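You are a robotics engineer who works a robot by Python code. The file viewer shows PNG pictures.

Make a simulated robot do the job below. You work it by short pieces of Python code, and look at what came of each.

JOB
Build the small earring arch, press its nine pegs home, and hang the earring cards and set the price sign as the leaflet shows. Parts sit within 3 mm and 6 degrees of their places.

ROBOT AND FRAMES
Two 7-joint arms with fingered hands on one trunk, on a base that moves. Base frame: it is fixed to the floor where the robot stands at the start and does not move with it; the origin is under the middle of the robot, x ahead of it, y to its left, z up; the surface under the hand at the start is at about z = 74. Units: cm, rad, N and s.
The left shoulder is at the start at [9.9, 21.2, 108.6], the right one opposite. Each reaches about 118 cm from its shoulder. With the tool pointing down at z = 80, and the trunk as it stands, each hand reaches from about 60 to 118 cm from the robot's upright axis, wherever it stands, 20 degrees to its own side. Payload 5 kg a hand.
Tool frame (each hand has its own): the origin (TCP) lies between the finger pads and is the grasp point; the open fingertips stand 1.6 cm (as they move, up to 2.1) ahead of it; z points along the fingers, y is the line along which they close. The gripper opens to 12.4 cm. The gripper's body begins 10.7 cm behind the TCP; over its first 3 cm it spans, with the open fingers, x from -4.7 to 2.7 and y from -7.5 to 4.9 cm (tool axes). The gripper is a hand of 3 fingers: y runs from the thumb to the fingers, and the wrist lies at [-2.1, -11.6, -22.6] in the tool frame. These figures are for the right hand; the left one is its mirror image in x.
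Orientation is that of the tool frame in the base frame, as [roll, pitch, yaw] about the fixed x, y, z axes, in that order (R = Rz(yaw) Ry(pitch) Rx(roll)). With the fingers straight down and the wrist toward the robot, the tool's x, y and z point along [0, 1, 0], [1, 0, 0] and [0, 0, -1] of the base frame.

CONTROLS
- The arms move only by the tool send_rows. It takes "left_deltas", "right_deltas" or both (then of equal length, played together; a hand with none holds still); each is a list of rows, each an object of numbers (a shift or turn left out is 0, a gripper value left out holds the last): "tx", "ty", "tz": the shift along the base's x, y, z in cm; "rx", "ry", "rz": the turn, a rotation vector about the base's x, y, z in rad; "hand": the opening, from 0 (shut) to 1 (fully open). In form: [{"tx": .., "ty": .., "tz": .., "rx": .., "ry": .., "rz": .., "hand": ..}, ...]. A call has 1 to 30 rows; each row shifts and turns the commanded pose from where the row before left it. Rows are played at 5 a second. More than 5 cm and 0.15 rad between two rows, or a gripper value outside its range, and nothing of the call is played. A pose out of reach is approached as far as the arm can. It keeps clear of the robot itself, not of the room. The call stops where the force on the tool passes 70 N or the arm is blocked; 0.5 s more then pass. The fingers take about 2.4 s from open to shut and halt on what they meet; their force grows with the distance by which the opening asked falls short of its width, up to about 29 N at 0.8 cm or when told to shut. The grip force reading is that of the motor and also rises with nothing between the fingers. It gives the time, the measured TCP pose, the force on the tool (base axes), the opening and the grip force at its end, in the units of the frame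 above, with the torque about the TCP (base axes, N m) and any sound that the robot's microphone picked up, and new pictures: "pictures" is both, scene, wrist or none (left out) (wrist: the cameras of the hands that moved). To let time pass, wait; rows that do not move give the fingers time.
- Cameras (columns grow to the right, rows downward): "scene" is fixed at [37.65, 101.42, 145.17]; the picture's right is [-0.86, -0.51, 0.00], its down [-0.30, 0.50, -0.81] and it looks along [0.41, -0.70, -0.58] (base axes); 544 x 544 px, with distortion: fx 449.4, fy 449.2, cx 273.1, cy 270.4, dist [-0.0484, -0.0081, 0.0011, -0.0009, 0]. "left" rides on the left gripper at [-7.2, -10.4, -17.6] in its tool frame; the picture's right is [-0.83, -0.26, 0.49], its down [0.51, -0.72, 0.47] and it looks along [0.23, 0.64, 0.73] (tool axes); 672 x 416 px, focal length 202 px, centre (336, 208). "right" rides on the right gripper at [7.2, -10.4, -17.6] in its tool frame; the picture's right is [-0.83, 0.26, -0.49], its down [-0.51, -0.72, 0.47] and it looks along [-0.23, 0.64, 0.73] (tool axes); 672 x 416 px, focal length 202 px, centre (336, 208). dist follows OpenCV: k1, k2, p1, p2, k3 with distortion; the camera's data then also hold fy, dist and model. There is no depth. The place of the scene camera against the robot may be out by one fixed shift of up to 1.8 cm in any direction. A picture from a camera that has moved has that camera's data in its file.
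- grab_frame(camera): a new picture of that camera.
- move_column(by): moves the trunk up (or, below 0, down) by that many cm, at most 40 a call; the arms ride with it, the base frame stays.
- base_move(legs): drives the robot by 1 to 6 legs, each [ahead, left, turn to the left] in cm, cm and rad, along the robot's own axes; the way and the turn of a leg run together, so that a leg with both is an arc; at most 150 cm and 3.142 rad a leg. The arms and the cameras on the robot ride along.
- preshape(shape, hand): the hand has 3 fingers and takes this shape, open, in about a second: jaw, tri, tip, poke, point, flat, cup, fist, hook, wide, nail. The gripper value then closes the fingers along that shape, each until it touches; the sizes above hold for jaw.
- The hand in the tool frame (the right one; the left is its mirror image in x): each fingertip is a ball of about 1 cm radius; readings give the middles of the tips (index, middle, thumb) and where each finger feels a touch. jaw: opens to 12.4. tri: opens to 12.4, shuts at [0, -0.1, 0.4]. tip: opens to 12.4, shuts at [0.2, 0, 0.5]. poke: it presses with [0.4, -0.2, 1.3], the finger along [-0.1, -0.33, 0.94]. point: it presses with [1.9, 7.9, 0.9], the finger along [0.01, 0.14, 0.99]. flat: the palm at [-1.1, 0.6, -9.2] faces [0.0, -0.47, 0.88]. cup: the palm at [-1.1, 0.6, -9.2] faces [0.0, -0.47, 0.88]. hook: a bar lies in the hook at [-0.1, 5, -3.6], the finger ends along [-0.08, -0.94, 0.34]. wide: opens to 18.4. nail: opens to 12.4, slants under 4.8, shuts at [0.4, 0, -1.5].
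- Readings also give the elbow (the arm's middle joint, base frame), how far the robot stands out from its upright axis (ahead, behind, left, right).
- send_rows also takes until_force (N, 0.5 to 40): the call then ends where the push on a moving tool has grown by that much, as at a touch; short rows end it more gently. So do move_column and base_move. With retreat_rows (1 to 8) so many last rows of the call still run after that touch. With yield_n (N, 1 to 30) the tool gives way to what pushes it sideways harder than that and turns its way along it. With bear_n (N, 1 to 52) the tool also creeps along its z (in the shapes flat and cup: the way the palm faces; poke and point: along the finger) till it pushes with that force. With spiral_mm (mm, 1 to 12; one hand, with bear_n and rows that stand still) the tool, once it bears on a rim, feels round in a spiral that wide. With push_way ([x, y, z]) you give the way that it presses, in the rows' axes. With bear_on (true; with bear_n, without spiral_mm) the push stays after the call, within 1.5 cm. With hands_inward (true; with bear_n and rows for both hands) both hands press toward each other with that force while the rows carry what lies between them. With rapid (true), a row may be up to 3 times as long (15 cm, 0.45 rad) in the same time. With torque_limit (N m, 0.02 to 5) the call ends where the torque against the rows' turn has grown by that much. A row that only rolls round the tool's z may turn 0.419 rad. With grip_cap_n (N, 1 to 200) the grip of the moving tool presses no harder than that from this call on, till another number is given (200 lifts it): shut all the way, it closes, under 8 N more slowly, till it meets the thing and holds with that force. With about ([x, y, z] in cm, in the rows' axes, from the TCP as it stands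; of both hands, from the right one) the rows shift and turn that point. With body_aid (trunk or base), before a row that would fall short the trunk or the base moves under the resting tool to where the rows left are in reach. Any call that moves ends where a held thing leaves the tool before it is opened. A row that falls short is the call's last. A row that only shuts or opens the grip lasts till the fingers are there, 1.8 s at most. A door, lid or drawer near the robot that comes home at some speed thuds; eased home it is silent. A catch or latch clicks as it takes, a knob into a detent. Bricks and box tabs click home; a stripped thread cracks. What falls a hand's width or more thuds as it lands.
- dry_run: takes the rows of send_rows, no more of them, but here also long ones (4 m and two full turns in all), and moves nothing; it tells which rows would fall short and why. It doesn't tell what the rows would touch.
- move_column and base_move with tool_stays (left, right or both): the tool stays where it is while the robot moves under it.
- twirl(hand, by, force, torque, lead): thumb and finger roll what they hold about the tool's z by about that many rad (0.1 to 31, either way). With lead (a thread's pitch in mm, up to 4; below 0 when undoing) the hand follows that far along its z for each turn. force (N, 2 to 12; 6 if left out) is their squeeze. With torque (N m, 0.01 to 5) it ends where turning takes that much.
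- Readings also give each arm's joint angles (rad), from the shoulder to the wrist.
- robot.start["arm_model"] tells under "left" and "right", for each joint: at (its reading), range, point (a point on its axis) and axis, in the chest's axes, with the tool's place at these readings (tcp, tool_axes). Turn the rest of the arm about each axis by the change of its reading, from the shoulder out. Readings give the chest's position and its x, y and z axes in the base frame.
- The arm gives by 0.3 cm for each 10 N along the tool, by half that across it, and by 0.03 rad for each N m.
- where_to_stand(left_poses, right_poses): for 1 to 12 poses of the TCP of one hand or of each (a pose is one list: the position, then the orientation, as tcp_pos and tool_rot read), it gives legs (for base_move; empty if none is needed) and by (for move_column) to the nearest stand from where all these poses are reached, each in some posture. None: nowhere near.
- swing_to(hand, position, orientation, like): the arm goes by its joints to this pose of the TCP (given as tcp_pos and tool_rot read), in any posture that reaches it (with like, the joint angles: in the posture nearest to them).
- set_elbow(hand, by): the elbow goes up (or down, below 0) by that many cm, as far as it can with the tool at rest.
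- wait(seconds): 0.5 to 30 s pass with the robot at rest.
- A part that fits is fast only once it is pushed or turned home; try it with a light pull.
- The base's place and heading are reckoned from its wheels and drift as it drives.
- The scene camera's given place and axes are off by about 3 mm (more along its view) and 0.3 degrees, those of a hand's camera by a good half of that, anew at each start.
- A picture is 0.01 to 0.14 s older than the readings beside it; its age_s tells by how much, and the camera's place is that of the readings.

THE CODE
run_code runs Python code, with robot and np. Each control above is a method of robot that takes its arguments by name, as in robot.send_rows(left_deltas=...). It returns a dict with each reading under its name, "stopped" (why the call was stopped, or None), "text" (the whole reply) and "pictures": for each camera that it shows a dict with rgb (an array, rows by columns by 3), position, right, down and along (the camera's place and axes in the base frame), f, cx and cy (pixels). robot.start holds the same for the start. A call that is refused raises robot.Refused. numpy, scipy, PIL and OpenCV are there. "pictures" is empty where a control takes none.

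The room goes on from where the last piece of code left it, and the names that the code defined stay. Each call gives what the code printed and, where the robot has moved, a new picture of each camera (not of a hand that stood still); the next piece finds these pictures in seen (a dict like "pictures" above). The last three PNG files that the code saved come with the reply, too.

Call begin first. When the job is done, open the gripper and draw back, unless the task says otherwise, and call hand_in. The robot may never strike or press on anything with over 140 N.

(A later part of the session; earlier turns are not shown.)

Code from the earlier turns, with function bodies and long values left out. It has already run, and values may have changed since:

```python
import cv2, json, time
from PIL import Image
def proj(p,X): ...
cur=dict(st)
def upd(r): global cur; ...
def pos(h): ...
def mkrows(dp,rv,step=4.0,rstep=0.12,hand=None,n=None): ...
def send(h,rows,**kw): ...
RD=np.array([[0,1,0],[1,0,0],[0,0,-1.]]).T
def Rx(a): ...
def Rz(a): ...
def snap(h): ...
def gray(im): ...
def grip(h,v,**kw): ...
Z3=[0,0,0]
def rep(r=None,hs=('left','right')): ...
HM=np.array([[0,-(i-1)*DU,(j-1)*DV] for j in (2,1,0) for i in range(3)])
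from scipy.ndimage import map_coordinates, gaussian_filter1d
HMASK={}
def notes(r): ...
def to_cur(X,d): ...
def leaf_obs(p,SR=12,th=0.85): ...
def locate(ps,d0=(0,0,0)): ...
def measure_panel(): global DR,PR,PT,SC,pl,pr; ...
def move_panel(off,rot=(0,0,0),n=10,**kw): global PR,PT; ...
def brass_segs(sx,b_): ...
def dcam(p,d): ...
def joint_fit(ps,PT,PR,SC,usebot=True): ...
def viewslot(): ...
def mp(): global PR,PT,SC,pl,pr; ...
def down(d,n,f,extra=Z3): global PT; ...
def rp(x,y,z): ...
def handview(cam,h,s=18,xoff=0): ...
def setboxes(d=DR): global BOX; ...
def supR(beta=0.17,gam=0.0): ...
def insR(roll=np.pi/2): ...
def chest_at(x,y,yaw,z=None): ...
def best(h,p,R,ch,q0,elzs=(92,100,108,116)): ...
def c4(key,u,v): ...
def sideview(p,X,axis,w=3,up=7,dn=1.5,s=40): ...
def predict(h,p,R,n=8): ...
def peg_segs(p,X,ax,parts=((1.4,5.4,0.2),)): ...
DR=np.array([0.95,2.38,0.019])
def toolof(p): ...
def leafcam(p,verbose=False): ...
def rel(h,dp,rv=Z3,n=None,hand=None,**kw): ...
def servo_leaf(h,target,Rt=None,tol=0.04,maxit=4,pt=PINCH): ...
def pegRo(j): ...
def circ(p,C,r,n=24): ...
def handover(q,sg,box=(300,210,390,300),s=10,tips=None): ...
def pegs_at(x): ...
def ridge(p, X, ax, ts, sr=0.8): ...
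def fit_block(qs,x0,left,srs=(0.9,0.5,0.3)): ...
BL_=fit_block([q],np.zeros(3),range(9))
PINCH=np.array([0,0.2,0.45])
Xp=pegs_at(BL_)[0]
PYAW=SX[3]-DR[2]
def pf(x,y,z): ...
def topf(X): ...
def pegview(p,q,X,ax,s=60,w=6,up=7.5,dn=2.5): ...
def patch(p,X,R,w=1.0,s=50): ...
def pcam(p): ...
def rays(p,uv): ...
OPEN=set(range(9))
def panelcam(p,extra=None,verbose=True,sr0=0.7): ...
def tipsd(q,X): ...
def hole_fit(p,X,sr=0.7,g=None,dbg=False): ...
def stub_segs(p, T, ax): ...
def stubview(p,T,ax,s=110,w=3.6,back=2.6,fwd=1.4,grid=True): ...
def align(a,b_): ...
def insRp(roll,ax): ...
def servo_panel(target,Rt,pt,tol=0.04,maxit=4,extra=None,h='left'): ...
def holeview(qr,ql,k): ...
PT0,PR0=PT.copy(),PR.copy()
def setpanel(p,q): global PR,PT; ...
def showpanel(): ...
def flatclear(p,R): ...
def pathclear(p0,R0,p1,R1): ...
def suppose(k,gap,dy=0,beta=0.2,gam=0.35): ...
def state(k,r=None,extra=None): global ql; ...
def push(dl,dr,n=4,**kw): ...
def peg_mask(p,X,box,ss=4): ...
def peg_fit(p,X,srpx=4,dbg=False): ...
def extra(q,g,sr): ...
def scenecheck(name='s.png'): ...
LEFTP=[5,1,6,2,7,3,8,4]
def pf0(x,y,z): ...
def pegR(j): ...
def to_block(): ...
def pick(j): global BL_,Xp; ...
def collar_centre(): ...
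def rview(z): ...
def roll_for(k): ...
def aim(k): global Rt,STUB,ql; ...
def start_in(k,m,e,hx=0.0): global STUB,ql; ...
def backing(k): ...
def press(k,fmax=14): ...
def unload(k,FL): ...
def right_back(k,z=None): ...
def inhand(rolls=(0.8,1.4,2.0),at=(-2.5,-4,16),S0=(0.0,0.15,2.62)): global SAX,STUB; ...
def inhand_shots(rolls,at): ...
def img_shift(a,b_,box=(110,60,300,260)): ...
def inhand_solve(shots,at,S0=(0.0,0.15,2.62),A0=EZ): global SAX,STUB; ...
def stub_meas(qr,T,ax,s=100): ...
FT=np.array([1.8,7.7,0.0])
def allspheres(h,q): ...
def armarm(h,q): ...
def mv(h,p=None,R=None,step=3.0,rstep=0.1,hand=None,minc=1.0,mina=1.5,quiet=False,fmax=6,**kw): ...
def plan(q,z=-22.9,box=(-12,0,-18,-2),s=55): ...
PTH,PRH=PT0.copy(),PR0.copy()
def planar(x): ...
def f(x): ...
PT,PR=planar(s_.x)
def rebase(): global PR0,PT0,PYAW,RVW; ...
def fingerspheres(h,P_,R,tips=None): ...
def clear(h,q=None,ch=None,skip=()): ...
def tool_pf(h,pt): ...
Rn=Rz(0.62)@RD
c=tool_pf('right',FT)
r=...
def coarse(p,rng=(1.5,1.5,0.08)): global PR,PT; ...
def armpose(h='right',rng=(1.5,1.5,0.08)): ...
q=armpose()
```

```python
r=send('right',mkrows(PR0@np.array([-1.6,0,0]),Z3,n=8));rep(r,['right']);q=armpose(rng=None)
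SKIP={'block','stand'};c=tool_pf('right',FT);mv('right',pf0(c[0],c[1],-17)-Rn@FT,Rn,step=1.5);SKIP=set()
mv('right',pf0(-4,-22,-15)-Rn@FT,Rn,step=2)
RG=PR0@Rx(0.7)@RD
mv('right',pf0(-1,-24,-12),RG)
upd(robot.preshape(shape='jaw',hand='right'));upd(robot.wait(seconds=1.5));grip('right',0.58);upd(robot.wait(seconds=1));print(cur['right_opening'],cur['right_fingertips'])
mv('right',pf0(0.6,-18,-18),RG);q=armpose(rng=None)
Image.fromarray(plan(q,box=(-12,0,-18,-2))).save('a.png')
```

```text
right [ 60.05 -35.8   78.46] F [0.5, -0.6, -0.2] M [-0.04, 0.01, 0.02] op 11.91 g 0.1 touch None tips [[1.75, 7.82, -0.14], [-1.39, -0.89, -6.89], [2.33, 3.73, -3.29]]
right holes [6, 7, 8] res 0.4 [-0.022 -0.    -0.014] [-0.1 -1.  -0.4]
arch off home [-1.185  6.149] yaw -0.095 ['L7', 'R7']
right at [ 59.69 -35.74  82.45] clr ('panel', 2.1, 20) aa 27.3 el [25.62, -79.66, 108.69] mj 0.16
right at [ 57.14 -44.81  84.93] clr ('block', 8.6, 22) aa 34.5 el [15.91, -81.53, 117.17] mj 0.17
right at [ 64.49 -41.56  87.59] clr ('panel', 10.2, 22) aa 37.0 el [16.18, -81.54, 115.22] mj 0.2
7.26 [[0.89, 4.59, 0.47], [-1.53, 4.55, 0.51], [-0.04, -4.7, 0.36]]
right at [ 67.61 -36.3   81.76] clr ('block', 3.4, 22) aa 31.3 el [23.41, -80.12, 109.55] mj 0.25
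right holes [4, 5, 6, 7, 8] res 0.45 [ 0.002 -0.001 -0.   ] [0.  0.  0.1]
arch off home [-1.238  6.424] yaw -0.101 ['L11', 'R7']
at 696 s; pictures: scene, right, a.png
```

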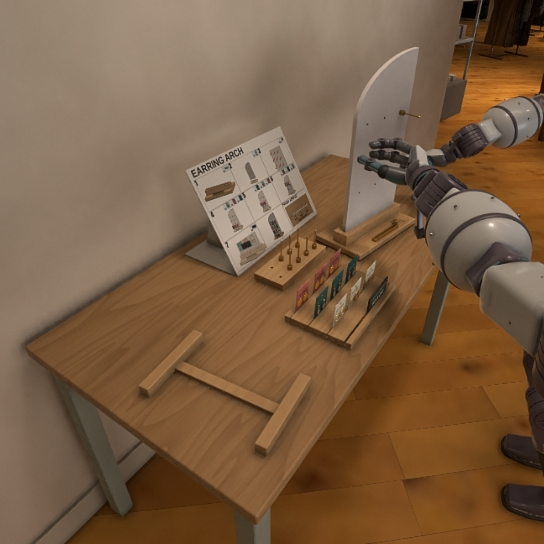

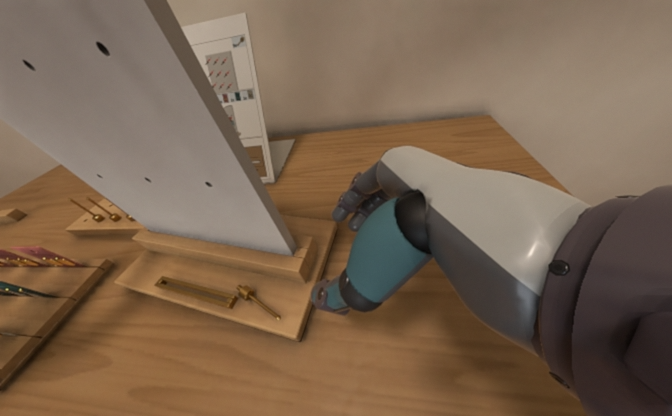

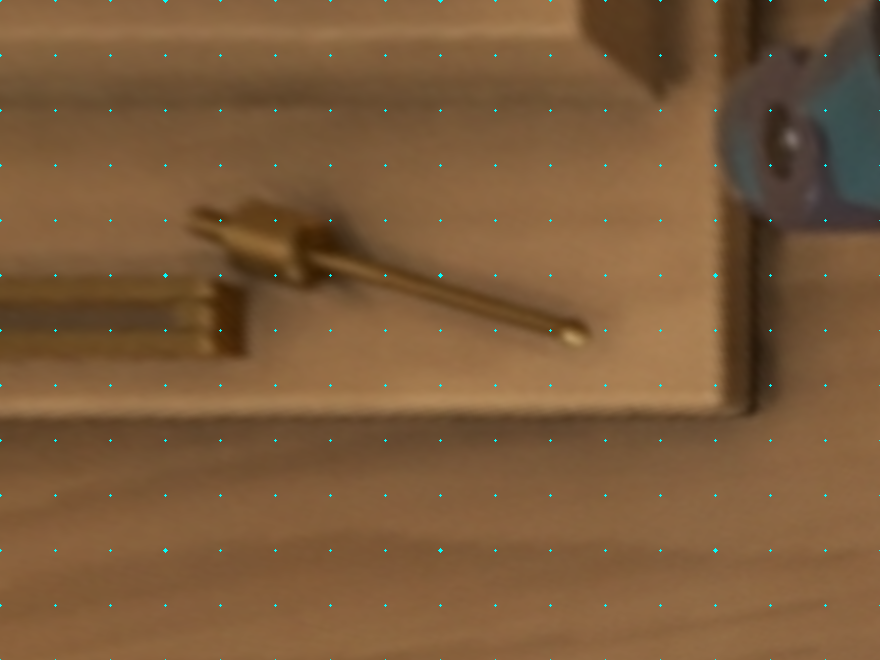

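```python
r=robot.wait(seconds=0.5)
print(r['text'])
```

```text
t: 696.3
left_tcp_pos: [69.14, -0.48, 105.72]
left_tool_rot: [1.585, -1.404, 1.39]
left_wrist_force: [-0.5, 0.5, -0.8]
left_mean force: [-0.32, 0.0, 0.18]
left_moment: [0.01, -0.01, -0.03]
left_opening: 3.13
left_grip_force: 0.0
left_shape: tri
left_fingertips: [[-1.3, 2.5, 0.47], [1.27, 2.46, 0.39], [-0.03, -2.72, 0.41]]
left_joint angles: [2.026, 1.096, -1.581, 2.304, -0.663, -0.309, 0.654]
left_elbow: [24.77, 51.86, 108.78]
right_tcp_pos: [67.66, -36.28, 81.71]
right_tool_rot: [3.141, -0.696, 1.303]
right_wrist_force: [0.5, 0.8, -0.5]
right_mean force: [0.04, 0.0, -0.14]
right_moment: [0.01, 0.0, 0.0]
right_opening: 7.26
right_grip_force: 0.2
right_shape: jaw
right_fingertips: [[0.89, 4.59, 0.47], [-1.53, 4.55, 0.51], [-0.04, -4.7, 0.36]]
right_joint angles: [1.501, 1.515, -1.265, 2.26, 0.595, -0.586, 1.876]
right_elbow: [23.41, -80.12, 109.55]
trunk travel left (down, up): [-31.5, 24.8]
robot x, y, heading: [-0.52, -13.8, 0.136]
stands out: [73.5, 29.1, 69.6, 77.0]
chest position: [7.1, -13.0, 113.67]
chest axes: [[0.819, 0.1136, -0.5624], [-0.1374, 0.9905, 0.0], [0.5571, 0.0773, 0.8268]]
stops so far: 1
at 696 s; pictures: scene
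```

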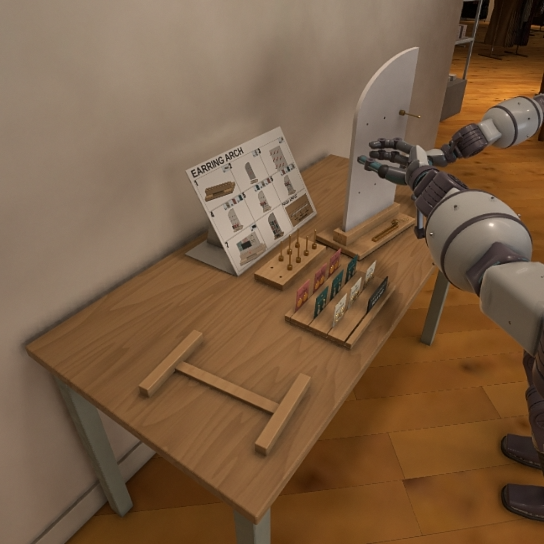

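```python
p=snap('right');Image.fromarray(cv2.resize(p['rgb'],None,fx=2,fy=2,interpolation=cv2.INTER_CUBIC)).save('r.png')
p2=snap('left');Image.fromarray(cv2.resize(p2['rgb'],None,fx=2,fy=2,interpolation=cv2.INTER_CUBIC)).save('l.png')
print(PT0,PYAW,PTH,topf(pos('right')),SKIP)
```

```text
[ 71.845 -18.426  99.7  ] -0.27134669866431055 [ 71.977 -24.967  99.701] [  0.744 -18.243 -18.275] set()
at 697 s; pictures: scene, r.png, l.png
```

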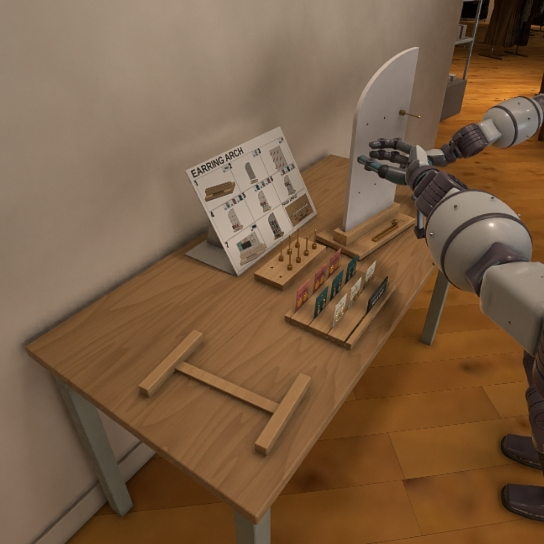

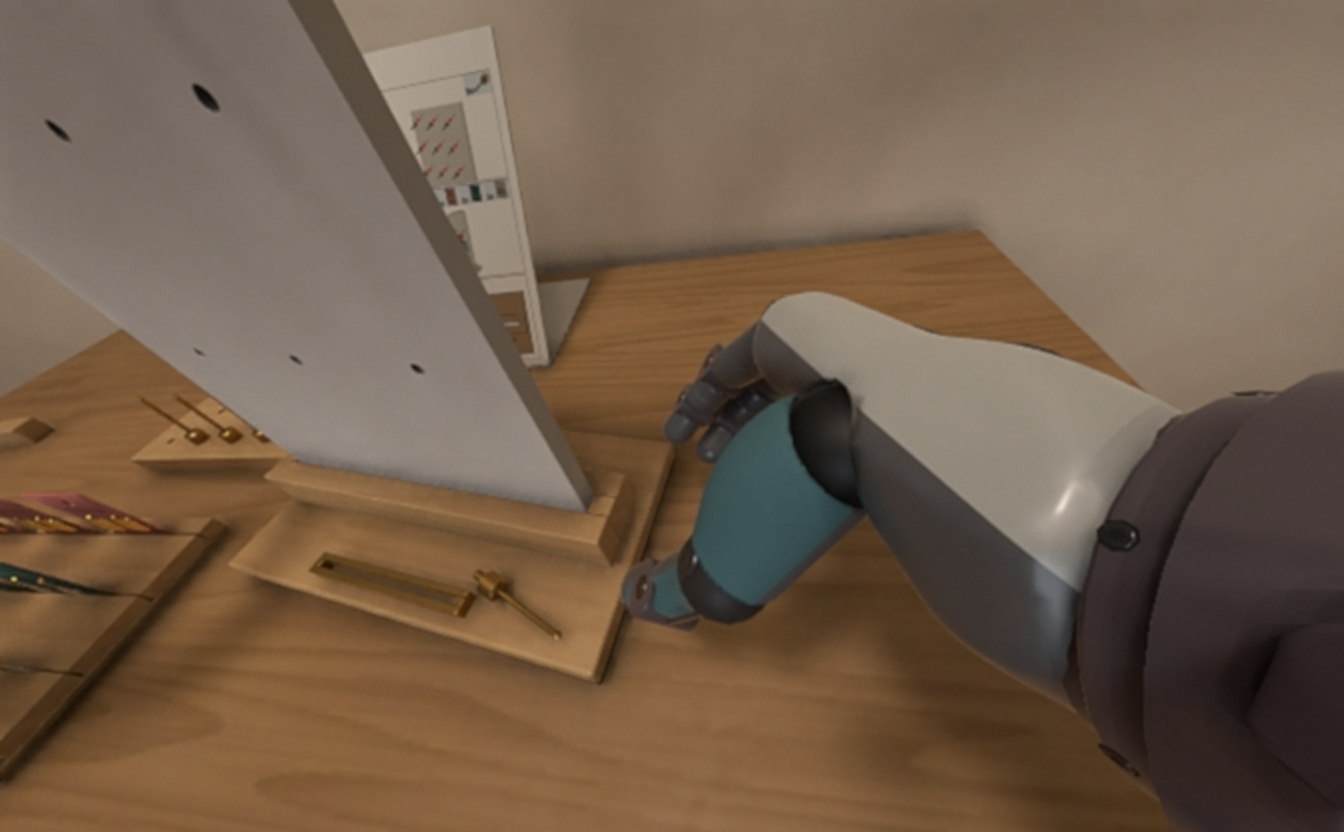

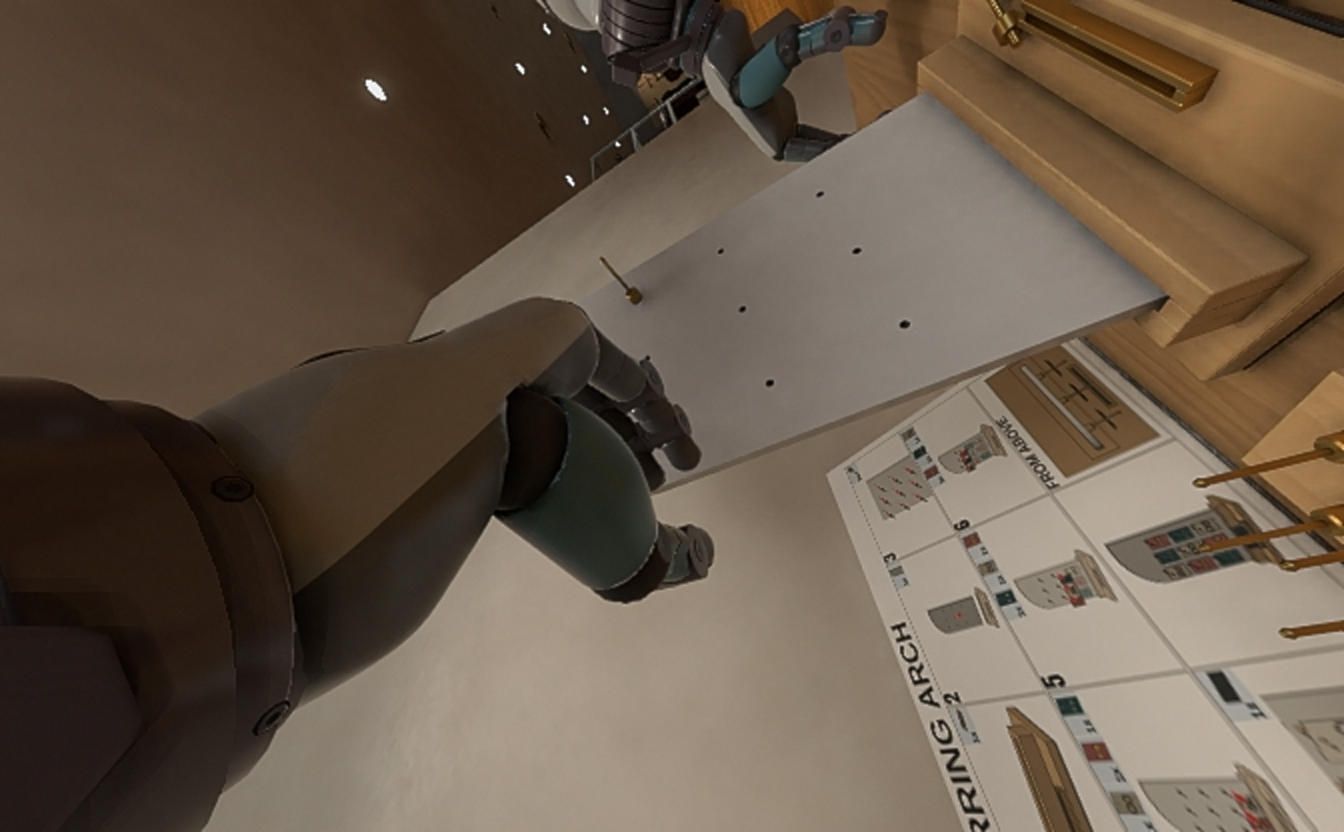

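```python
print(RD,Rx(0.7)@RD)
q=armpose('right',None)
t,R=toolof(q);print(t,R)
print([ (t+R@np.array(f)).round(2) for f in cur['right_fingertips']])
```

```text
[[ 0.  1.  0.]
 [ 1.  0.  0.]
 [ 0.  0. -1.]] [[ 0.     1.     0.   ]
 [ 0.765  0.     0.644]
 [ 0.644  0.    -0.765]]
right holes [4, 5, 6, 7, 8] res 0.41 [0. 0. 0.] [-0.  0.  0.]
arch off home [-1.229  6.442] yaw -0.101 ['L12', 'R8']
[  0.771 -18.057 -18.057] [[-0.002  1.    -0.003]
 [ 0.769  0.003  0.64 ]
 [ 0.64  -0.001 -0.769]]
[array([  5.36, -17.06, -17.85]), array([  5.32, -18.89, -19.43]), array([ -3.93, -17.87, -18.36])]
at 698 s; pictures: scene
```

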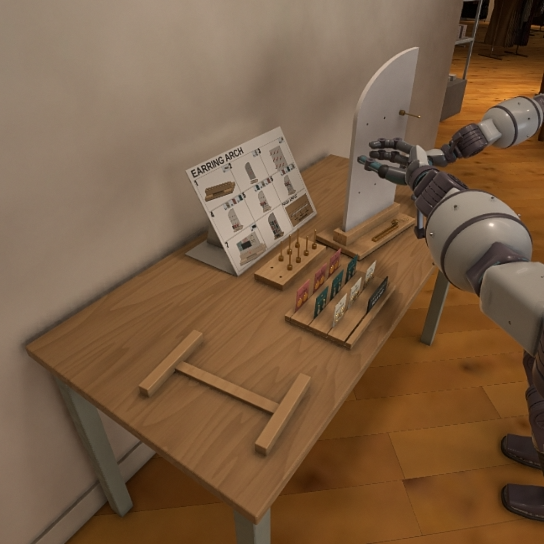

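```python
RG=PR0@Rx(0.7)@RD
SKIP={'block','stand','panel','brass'}
print(topf(pos('left')))
q=servo_panel([0.6,-14.5,-19.6],Rx(0.7)@RD,Z3,extra=extra,h='right',tol=0.1,maxit=3)
r=rel('right',PR0@np.array([0,2.7,-1.2]),n=10,until_force=3)
q=panelcam(snap('right'),extra);t,R=toolof(q);print(t,[ (t+R@np.array(f)).round(2) for f in cur['right_fingertips']]);rep(r,['right'])
```

```text
[-7.419 16.652  5.739]
servo err [-0.061 -0.06  -0.017] [ 3.5  0.3 -3.4] 1 sd [0.018 0.013 0.01 ]
right holes [6, 7, 8] res 0.41 [-0.117  0.133  0.106] [ 1.9 -1.5 -3.4]
[  0.56  -11.947 -20.74 ] [array([  5.15, -10.96, -20.54]), array([  5.11, -12.79, -22.12]), array([ -4.14, -11.75, -21.04])]
right [ 69.22 -30.24  79.01] F [-0.6, 0.3, 0.1] M [0.02, -0.02, -0.02] op 7.26 g 0.2 touch None tips [[0.89, 4.59, 0.47], [-1.53, 4.55, 0.51], [-0.04, -4.7, 0.36]]
at 704 s; pictures: scene, right
```

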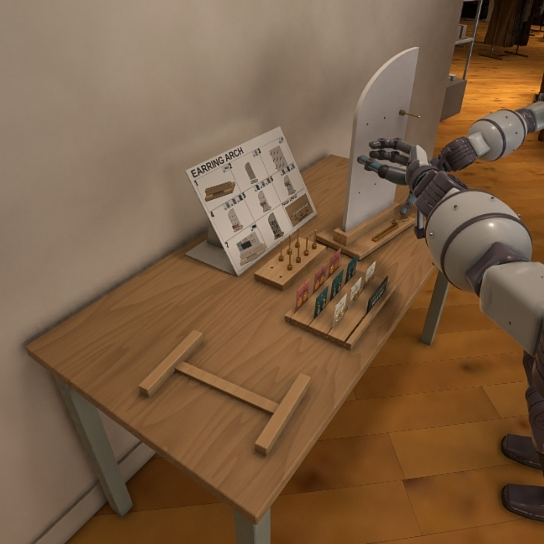

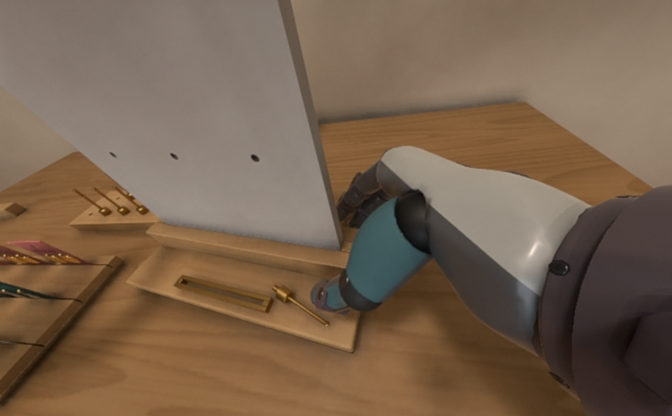

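```python
r=rel('right',PR0@np.array([0,0.3,-0.2]),n=3,until_force=3)
r=send('right',[dict(hand=0.45),dict(hand=0.38),dict(hand=0.3),dict(hand=0.25),{},{}],grip_cap_n=200);rep(r,['right']);notes(r)
q=panelcam(snap('right'),extra);t,R=toolof(q);print(t,[ (t+R@np.array(f)).round(2) for f in cur['right_fingertips']])
```

```text
right [ 69.38 -29.87  78.94] F [-0.7, 1.5, 0.7] M [-0.07, 0.01, 0.04] op 4.3 g 28.8 touch [[0.8, 2.36, 0.4], [-1.67, 2.51, 0.62], [0.01, -2.38, 0.32]] tips [[0.81, 3.09, 0.44], [-1.57, 3.18, 0.34], [0.04, -3.11, 0.28]]
right holes [6, 7, 8] res 0.46 [0.006 0.148 0.126] [ 1.5 -1.4 -3.4]
[  0.612 -11.565 -20.892] [array([  3.7 , -10.65, -20.71]), array([  3.79, -12.55, -22.15]), array([ -2.5 , -11.36, -21.08])]
at 707 s; pictures: scene, right
```

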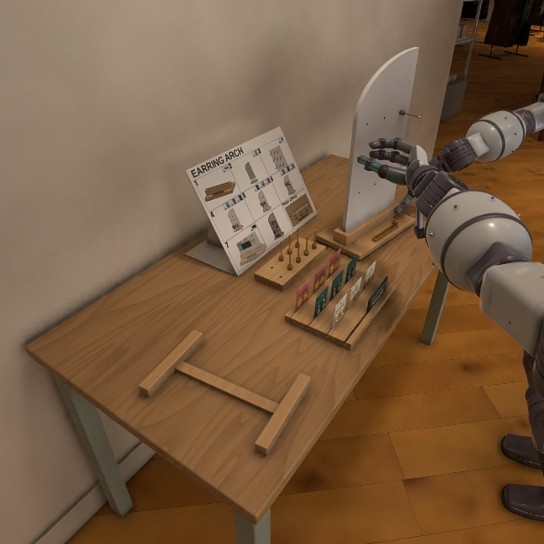

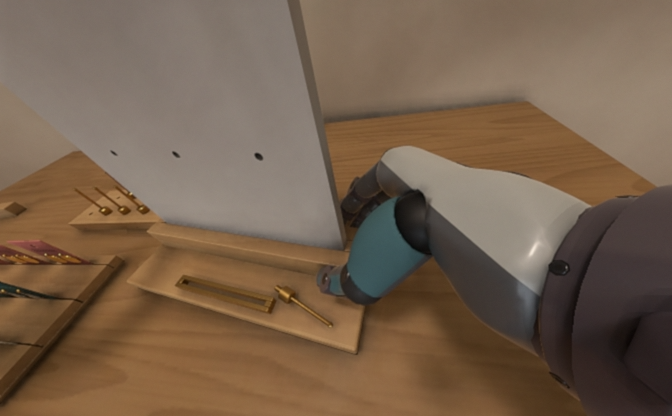

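```python
def pullstep(L):
    g=np.array([0.6,-11.57,0]);e=(PTH+PRH@g)-(PT0+PR0@g);e[2]=0;n=np.linalg.norm(e);f=min(1,L/n)
    dy=np.arctan2(PRH[1,0],PRH[0,0])-PYAW
    print('err',e,n,dy)
    r=send('right',mkrows(e*f,np.array([0,0,dy*f]),n=max(4,int(n*f/0.2)))+[{},{}]);notes(r);rep(r,['right'])
    q=armpose('right',(1.5,1.5,0.06));t,R=toolof(q);print('tool in panel',t);return q
q=pullstep(2.5)
```

```text
err [ 1.276 -6.755  0.   ] 6.8741678525084735 0.10125296535364148
right [ 69.75 -31.37  78.77] F [-1.8, 16.0, -0.1] M [0.0, -0.12, 0.01] op 4.03 g 29.3 touch [[0.93, 2.26, 0.39], [-1.64, 2.33, 0.57], [0.32, -2.45, 0.42]] tips [[0.89, 2.88, 0.41], [-1.56, 2.95, 0.38], [0.32, -3.26, 0.42]]
right holes [6, 7, 8] res 0.29 [-0.023 -0.002  0.01 ] [-0.4 -0.2 -0.7]
arch off home [-1.006  5.508] yaw -0.072 ['L10', 'R6']
tool in panel [  0.79  -12.13  -20.946]
at 710 s; pictures: scene, right
```

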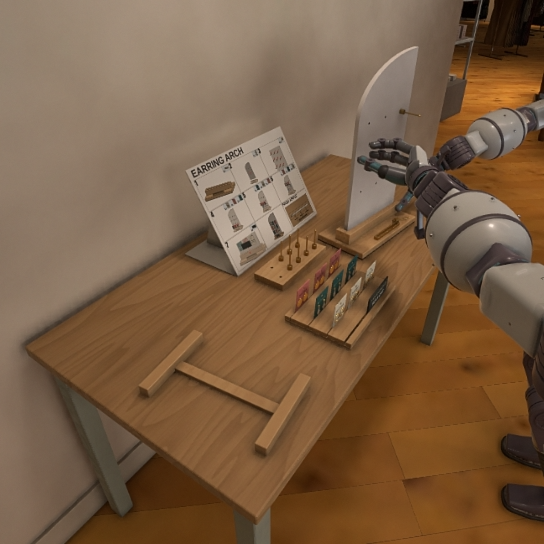

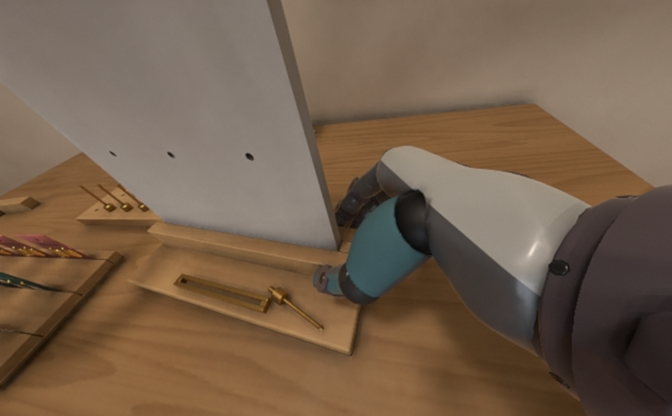

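```python
q=pullstep(2.5)
if toolof(q)[0][1]>-12.7: q=pullstep(2.0)
```

```text
err [ 0.886 -5.728  0.   ] 5.796100238406927 0.07234757433847605
right [ 70.05 -33.85  78.76] F [-1.8, 17.3, 0.8] M [0.03, -0.09, 0.08] op 4.04 g 29.1 touch [[0.83, 2.38, 0.39], [-1.64, 2.28, 0.59], [0.4, -2.55, 0.39]] tips [[0.89, 2.88, 0.41], [-1.56, 2.95, 0.38], [0.45, -3.32, 0.34]]
right holes [6, 7, 8] res 0.37 [-0.052 -0.035  0.025] [-0.4 -0.6 -1.1]
arch off home [-0.613  3.332] yaw -0.030 ['L11', 'R7']
tool in panel [  0.768 -12.411 -20.939]
err [ 0.388 -3.434  0.   ] 3.4559837466522403 0.030317909780537083
right [ 70.2  -35.95  78.82] F [-2.1, 16.4, -0.1] M [-0.03, -0.08, 0.0] op 4.04 g 29.0 touch [[0.88, 2.27, 0.33], [-1.61, 2.28, 0.51], [0.34, -2.53, 0.39]] tips [[0.89, 2.88, 0.41], [-1.56, 2.95, 0.38], [0.45, -3.32, 0.34]]
right holes [6, 7, 8] res 0.39 [0.007 0.    0.013] [-0.1  1.2 -0. ]
arch off home [-0.401  1.703] yaw -0.004 ['L10', 'R5']
tool in panel [  0.729 -12.633 -20.916]
at 717 s; pictures: scene, right
```

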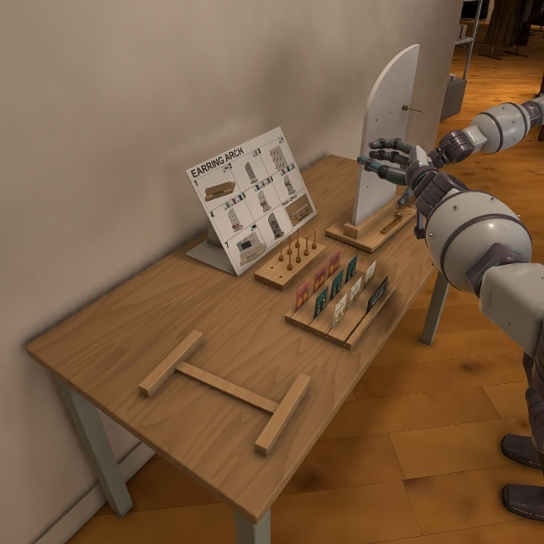

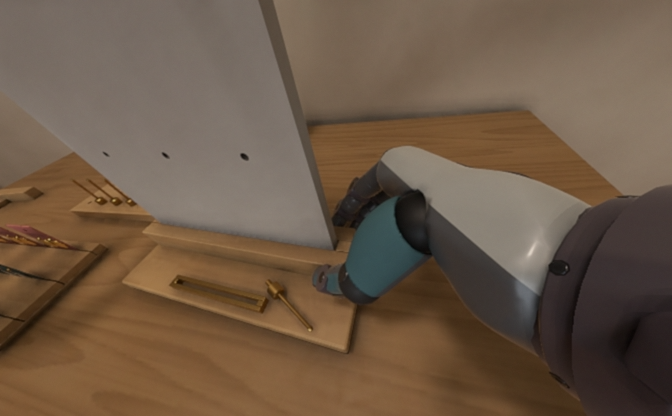

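```python
r=send('right',mkrows(PRH@np.array([0.42,-1.9,0]),Z3,n=10)+[{},{}]);notes(r);rep(r,['right'])
r=send('right',mkrows(PRH@np.array([0.0,0.9,0]),Z3,n=5)+[{},{}]);notes(r);rep(r,['right'])
q=armpose('right',(1.5,2.5,0.06));t,R=toolof(q);print('tool in panel',t);scenecheck()
```

```text
right [ 70.36 -37.89  78.86] F [-1.1, 16.8, 0.7] M [0.04, -0.11, 0.11] op 4.04 g 28.6 touch [[0.89, 2.27, 0.3], [-1.55, 2.41, 0.49], [0.42, -2.46, 0.43]] tips [[0.88, 3.01, 0.49], [-1.56, 2.95, 0.38], [0.39, -3.24, 0.45]]
right [ 70.48 -37.8   78.84] F [-3.1, 0.7, 1.8] M [0.03, 0.02, 0.04] op 4.07 g 28.7 touch [[0.79, 2.29, 0.37], [-1.6, 2.33, 0.41], [0.34, -2.49, 0.38]] tips [[0.78, 3.0, 0.43], [-1.48, 3.09, 0.44], [0.3, -3.21, 0.36]]
right holes [6, 7, 8] res 0.24 [ 0.021  0.004 -0.012] [0.4 0.1 0.6]
arch off home [-0.309 -0.267] yaw 0.013 ['L11', 'R6']
tool in panel [  0.708 -12.596 -20.887]
at 721 s; pictures: scene, right, s.png
```

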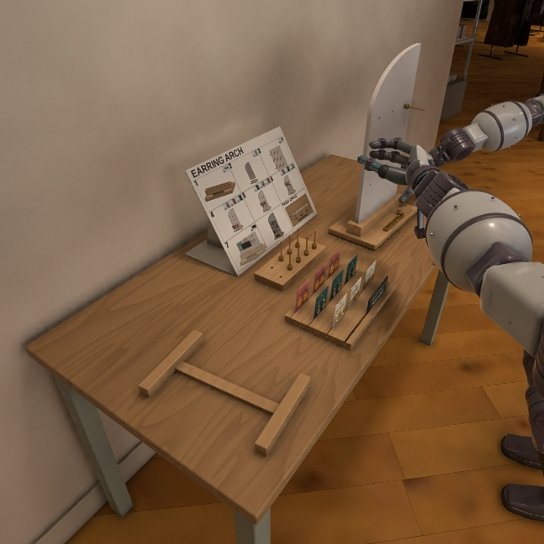

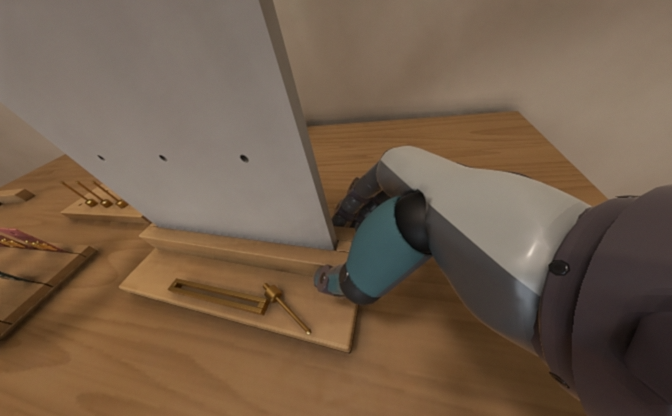

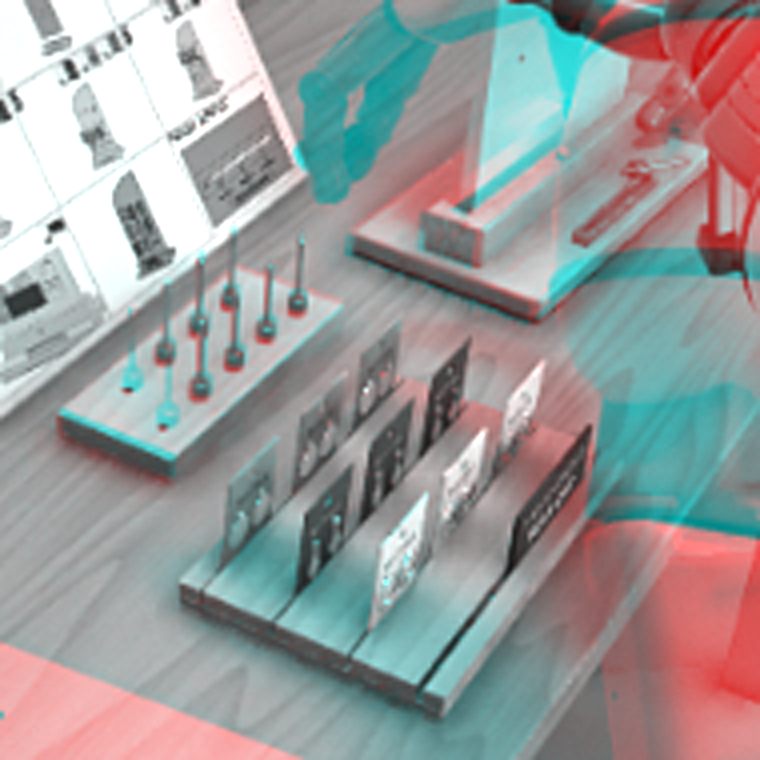

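```python
r=send('right',[dict(hand=0.45),dict(hand=0.58),{},{}]);rep(r,['right'])
r=rel('right',PR0@np.array([0,-4,3.5]),n=8,until_force=4)
SKIP=set()
mv('right',pf0(0.6,-18,-17.5),PR0@Rx(0.75)@RD)
q=armpose('right',(0.8,0.8,0.03));scenecheck()
ql_=panelcam(snap('left'),extra)
Image.fromarray(np.hstack([plan(q,-22.87,(-10,0,-16,-2)),plan(ql_,-22.87,(-10,0,-16,-2))])).save('a.png')
```

```text
right [ 70.5  -37.82  78.87] F [0.5, 0.5, 0.7] M [0.01, -0.01, 0.0] op 7.43 g 0.0 touch [None, [-2.05, 4.76, 1.68], None] tips [[0.77, 4.56, 0.55], [-1.57, 5.02, 0.5], [-0.06, -4.61, 0.38]]
right at [ 69.46 -43.01  82.25] clr ('block', 3.5, 22) aa 39.8 el [20.28, -80.81, 111.91] mj 0.42
right holes [4, 5, 6, 7, 8] res 0.36 [-0.001 -0.    -0.001] [ 0.  -0.1 -0. ]
arch off home [-0.321 -0.243] yaw 0.011 ['L11', 'R9']
left holes [0, 1, 3, 4, 5, 6, 7, 8] res 0.26 [-0.006  0.075  0.149] [ 5.4  2.1 -0.8]
at 728 s; pictures: scene, right, s.png, a.png
```

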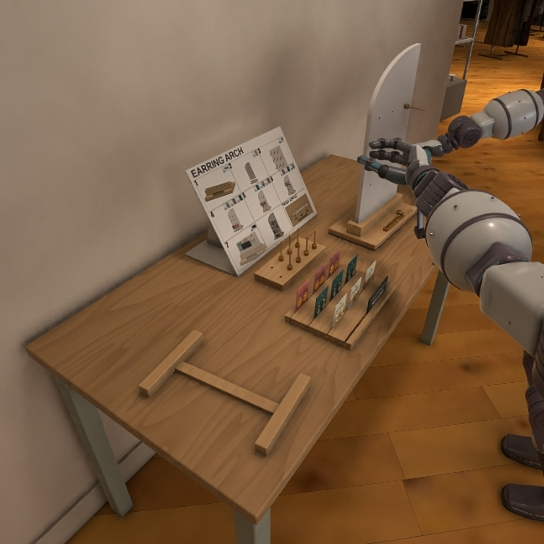

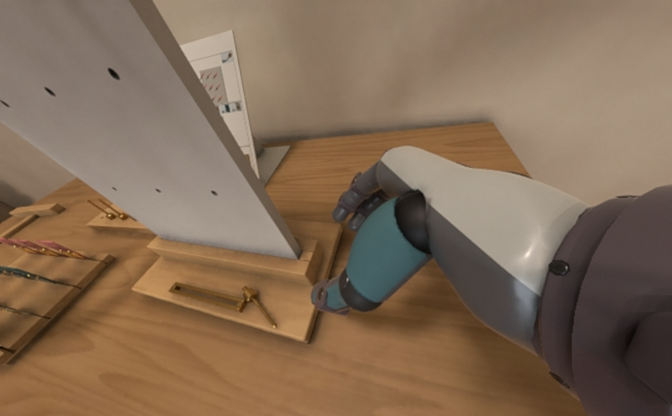

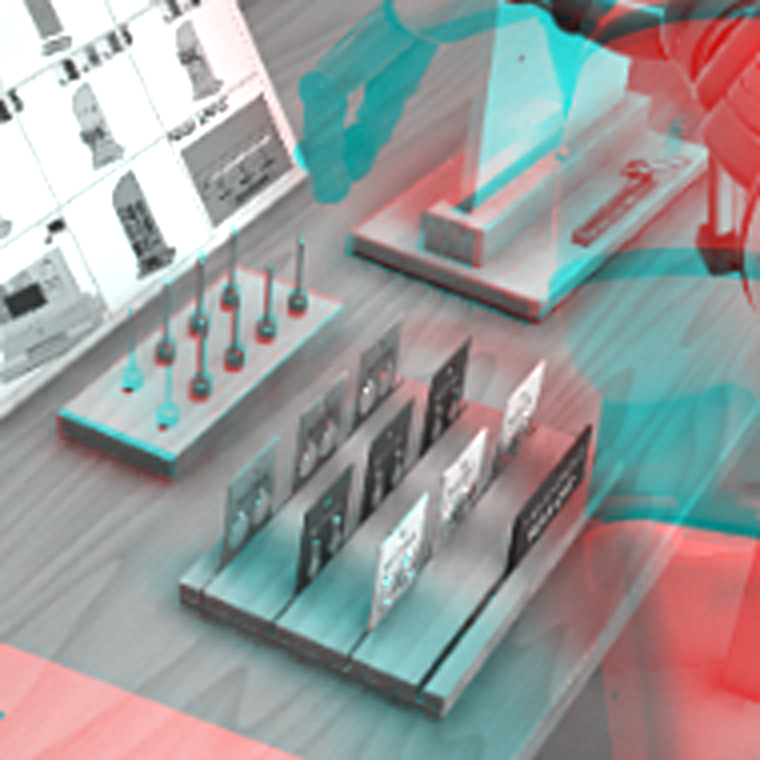

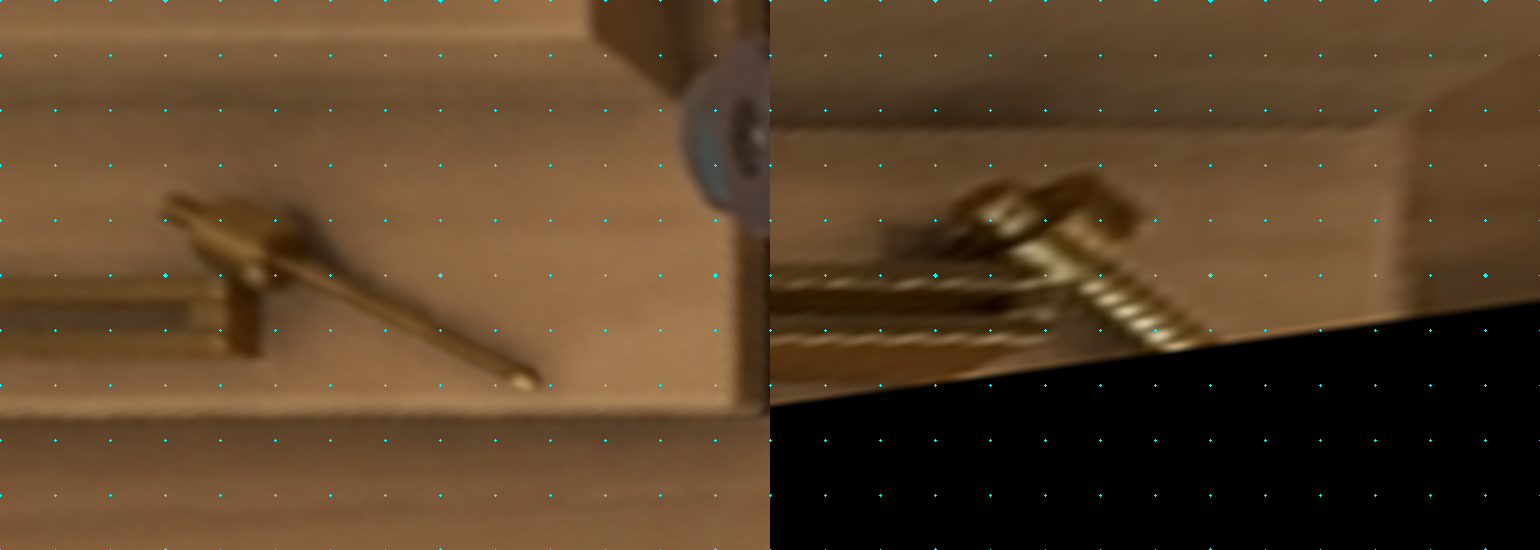

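```python
TIL=-0.07
def pegR(j): return Rz(-0.085+(-0.33 if (j>=5 or j==4) else 0.33))@RD@Rx(TIL)
def pick1(j):
    global BL_,Xp,SKIP
    SKIP=set()
    to_block();Xp=pegs_at(BL_)[j];Xc=to_cur(Xp,DR)
    mv('left',Xc+[-1.5,2.5,13],Rz(0.0)@RD,hand=0.17);q1=leafcam(snap('left'))
    SKIP={'pegs'}
    mv('left',Xc+[0,0,8.6],pegR(j));q2=leafcam(snap('left'))
    BL_=fit_block([q1,q2],BL_,LEFTP,srs=(0.6,0.35,0.3));Xp=pegs_at(BL_)[j]
    q=servo_leaf('left',Xp+[0,0,7.3],pegRo(j),pt=PINCH,tol=0.12,maxit=3)
    r=rel('left',[0,0,-5.2],n=12,until_force=2.5)
    if r['stopped']: raise RuntimeError('touch on the way down')
    q=servo_leaf('left',Xp+[0,0,2.0],pegRo(j),pt=PINCH,tol=0.07)
    r=send('left',mkrows([0,0,-1.3],Z3,n=14),until_force=1.5)
    p=snap('left');q=leafcam(p);t,R=toolof(q);c=R.T@(Xp-t);print('peg base in tool',c);rep(r,['left'])
    if not r['stopped'] or not 1.45<c[2]<1.9: raise RuntimeError('odd touch')
    return q
q=pick1(1)
Image.fromarray(cv2.resize(q['rgb'][170:330,270:430],None,fx=6,fy=6,interpolation=cv2.INTER_CUBIC)).save('a.png')
```

```text
left at [81.04 15.63 88.82] clr ('pegs', 5.2, 22) aa 52.7 el [35.2, 46.05, 113.72] mj 0.74
left at [82.88 13.08 84.8 ] clr ('leaflet', 4.6, 18) aa 46.3 el [38.59, 43.3, 111.48] mj 0.75
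block [-0.106  0.728 -0.014] n 26 med 0.1
servo err [-0.036  0.023  0.02 ] [ 1.222 -5.265  5.904] 1
servo err [ 0.001 -0.046  0.004] [-3.378  3.076 -1.927] 1
STOP stopped in row 7 (left hand): the force on the tool changed by as much as was asked; the commanded pose now lies on the row's line, as far along as the tool got
peg base in tool [-0.047  0.09   1.987]
left [82.39 12.82 77.97] F [0.1, -0.5, 0.0] M [-0.03, 0.02, 0.02] op 2.08 g 0.0 touch [None, None, [-0.52, -2.55, 1.7]] tips [[-1.37, 2.06, 0.44], [1.33, 2.07, 0.36], [0.02, -2.07, 0.37]]
Traceback (most recent call last):
  File "code107", line 19, in <module>
    q=pick1(1)
  File "code107", line 17, in pick1
    if not r['stopped'] or not 1.45<c[2]<1.9: raise RuntimeError('odd touch')
                                              ^^^^^^^^^^^^^^^^^^^^^^^^^^^^^^^
RuntimeError: odd touch
at 745 s; pictures: scene, left
```

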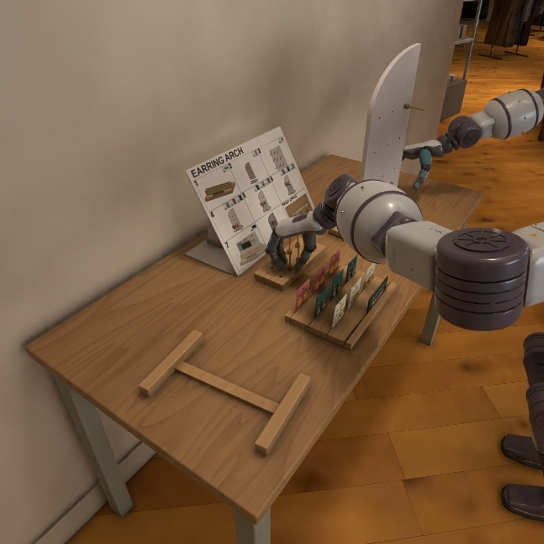

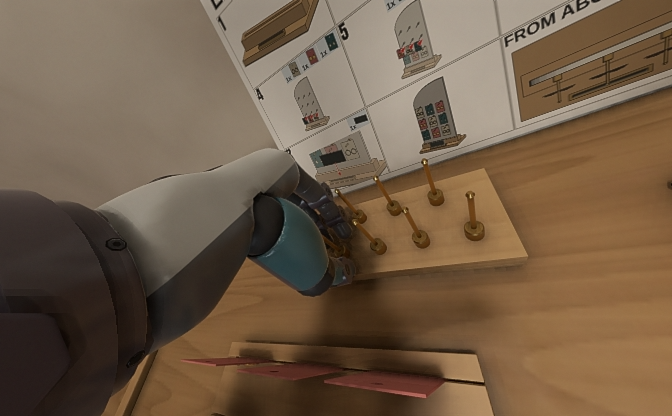

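```python
def gstate():
    p=snap('left');q=leafcam(p);t,R=toolof(q);up=np.array([0,0,1.])
    print('F',cur['left_wrist_force'],'op',cur['left_opening'],'g',cur['left_grip_force'],'base in tool',R.T@(Xp-t),'ax',R.T@-up)
    print('tips',cur['left_fingertips'],'heights',[round(float((t+R@np.array(f)-Xp)[2]),2) for f in cur['left_fingertips']])
    tc=cur.get('left_touch');print('touch',tc,[None if f is None else (t+R@np.array(f)-Xp).round(2).tolist() for f in tc] if tc else None)
    return q
r=send('left',[dict(hand=0.0),{},{},{},{}],grip_cap_n=6,bear_n=3);print(r['text'][:600])
q=gstate()
Image.fromarray(cv2.resize(q['rgb'][170:330,270:430],None,fx=6,fy=6,interpolation=cv2.INTER_CUBIC)).save('a.png')
```

```text
t: 747.0
left_tcp_pos: [82.47, 12.82, 78.0]
left_tool_rot: [3.069, -0.002, 1.821]
left_wrist_force: [-2.6, -0.8, 4.9]
left_mean force: [-1.52, -0.76, 1.99]
left_moment: [-0.01, 0.04, -0.01]
left_opening: 0.04
left_grip_force: 6.0
left_shape: tri
left_fingertips: [[-1.31, 0.73, 0.48], [1.33, 0.98, 0.42], [0.03, -1.17, 0.33]]
left_touch: [[-0.66, 0.33, 0.67], [0.57, 0.55, 0.71], [-0.11, -0.58, 0.83]]
left_joint angles: [2.063, 0.74, -1.712, 1.737, 0.745, -1.133, 1.354]
left_elbow: [38.85, 42.39, 108.31]
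right_tcp_pos: [69.45, -42.99, 82.27]
right_tool_rot: [-3.136, -0.748, 1.406]
right_wrist_for
F [-2.0, -0.7, 4.3] op 0.04 g 5.9 base in tool [-0.029  0.11   1.941] ax [-0.003 -0.073  0.997]
tips [[-1.31, 0.73, 0.48], [1.33, 0.98, 0.42], [0.03, -1.17, 0.33]] heights [1.5, 1.58, 1.51]
touch [[-0.57, 0.37, 0.74], [0.74, 0.63, 0.77], [-0.11, -0.58, 0.87]] [[0.31, -0.48, 1.22], [0.22, 0.85, 1.21], [-0.72, -0.28, 1.02]]
at 748 s; pictures: scene, left, a.png
```

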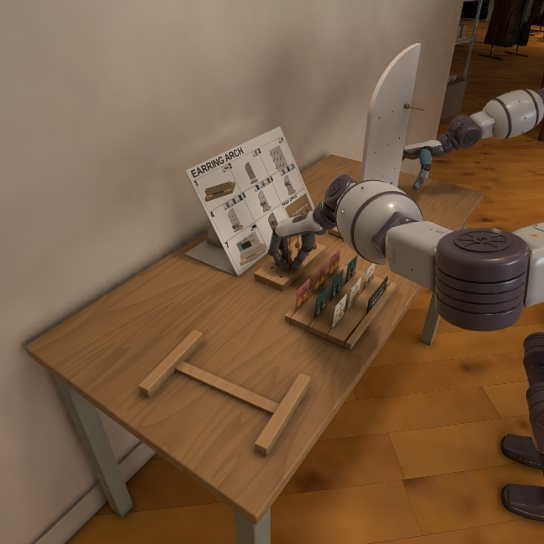

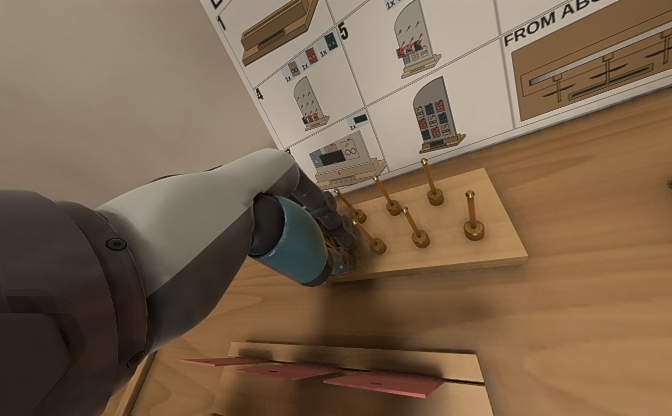

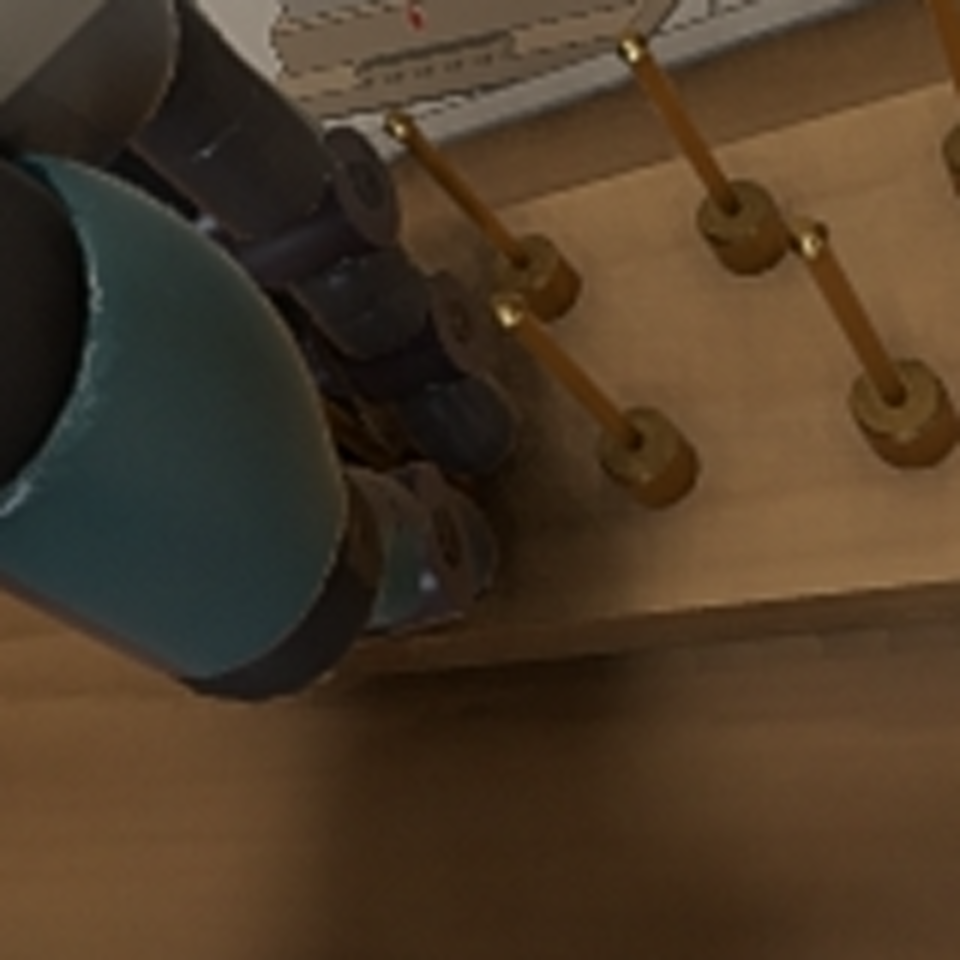

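```python
TIL=0.0
r=send('left',[dict(hand=0.11),{},{}]);r=rel('left',[0,0,0.4],n=2)
q=servo_leaf('left',Xp+[0,0,1.7],pegRo(1),pt=PINCH,tol=0.06)
r=send('left',mkrows([0,0,-0.9],Z3,n=12),until_force=2.5);rep(r,['left']);q=gstate()
r=send('left',[{},{},{},{}],bear_n=4);rep(r,['left']);cur['left_touch']=r.get('left_touch');q=gstate()
```

```text
servo err [ 0.001 -0.011  0.005] [ 3.439 -3.543 -2.504] 2
STOP stopped in row 8 (left hand): the force on the tool changed by as much as was asked; the commanded pose now lies on the row's line, as far along as the tool got
left [82.68 12.84 77.87] F [-0.5, 0.0, -0.2] M [-0.02, 0.02, 0.0] op 1.23 g 0.0 touch [None, None, [-0.38, -2.22, 1.69]] tips [[-1.27, 1.51, 0.48], [1.28, 1.72, 0.49], [0.0, -1.83, 0.32]]
F [0.3, 0.5, 1.0] op 1.23 g 0.1 base in tool [-0.007  0.231  1.792] ax [0.002 0.006 1.   ]
tips [[-1.27, 1.51, 0.48], [1.28, 1.72, 0.49], [0.0, -1.83, 0.32]] heights [1.31, 1.29, 1.48]
touch [None, None, [-0.32, -2.24, 1.68]] [None, None, [-2.3, -0.95, 0.13]]
left [82.68 12.84 77.84] F [0.4, 0.2, 3.7] M [-0.03, 0.04, 0.01] op 1.23 g 0.0 touch [[-0.84, 1.79, 1.56], None, [-0.46, -2.12, 1.71]] tips [[-1.27, 1.51, 0.48], [1.34, 1.58, 0.46], [-0.01, -1.7, 0.47]]
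F [-0.3, 0.3, 3.3] op 1.29 g 0.0 base in tool [0.005 0.225 1.76 ] ax [0.003 0.006 1.   ]
tips [[-1.27, 1.51, 0.48], [1.34, 1.58, 0.46], [-0.01, -1.7, 0.47]] heights [1.28, 1.29, 1.3]
touch [[-0.74, 1.74, 1.58], None, [-0.39, -2.23, 1.65]] [[1.66, -0.32, 0.17], None, [-2.26, -1.03, 0.13]]
at 758 s; pictures: scene, left
```

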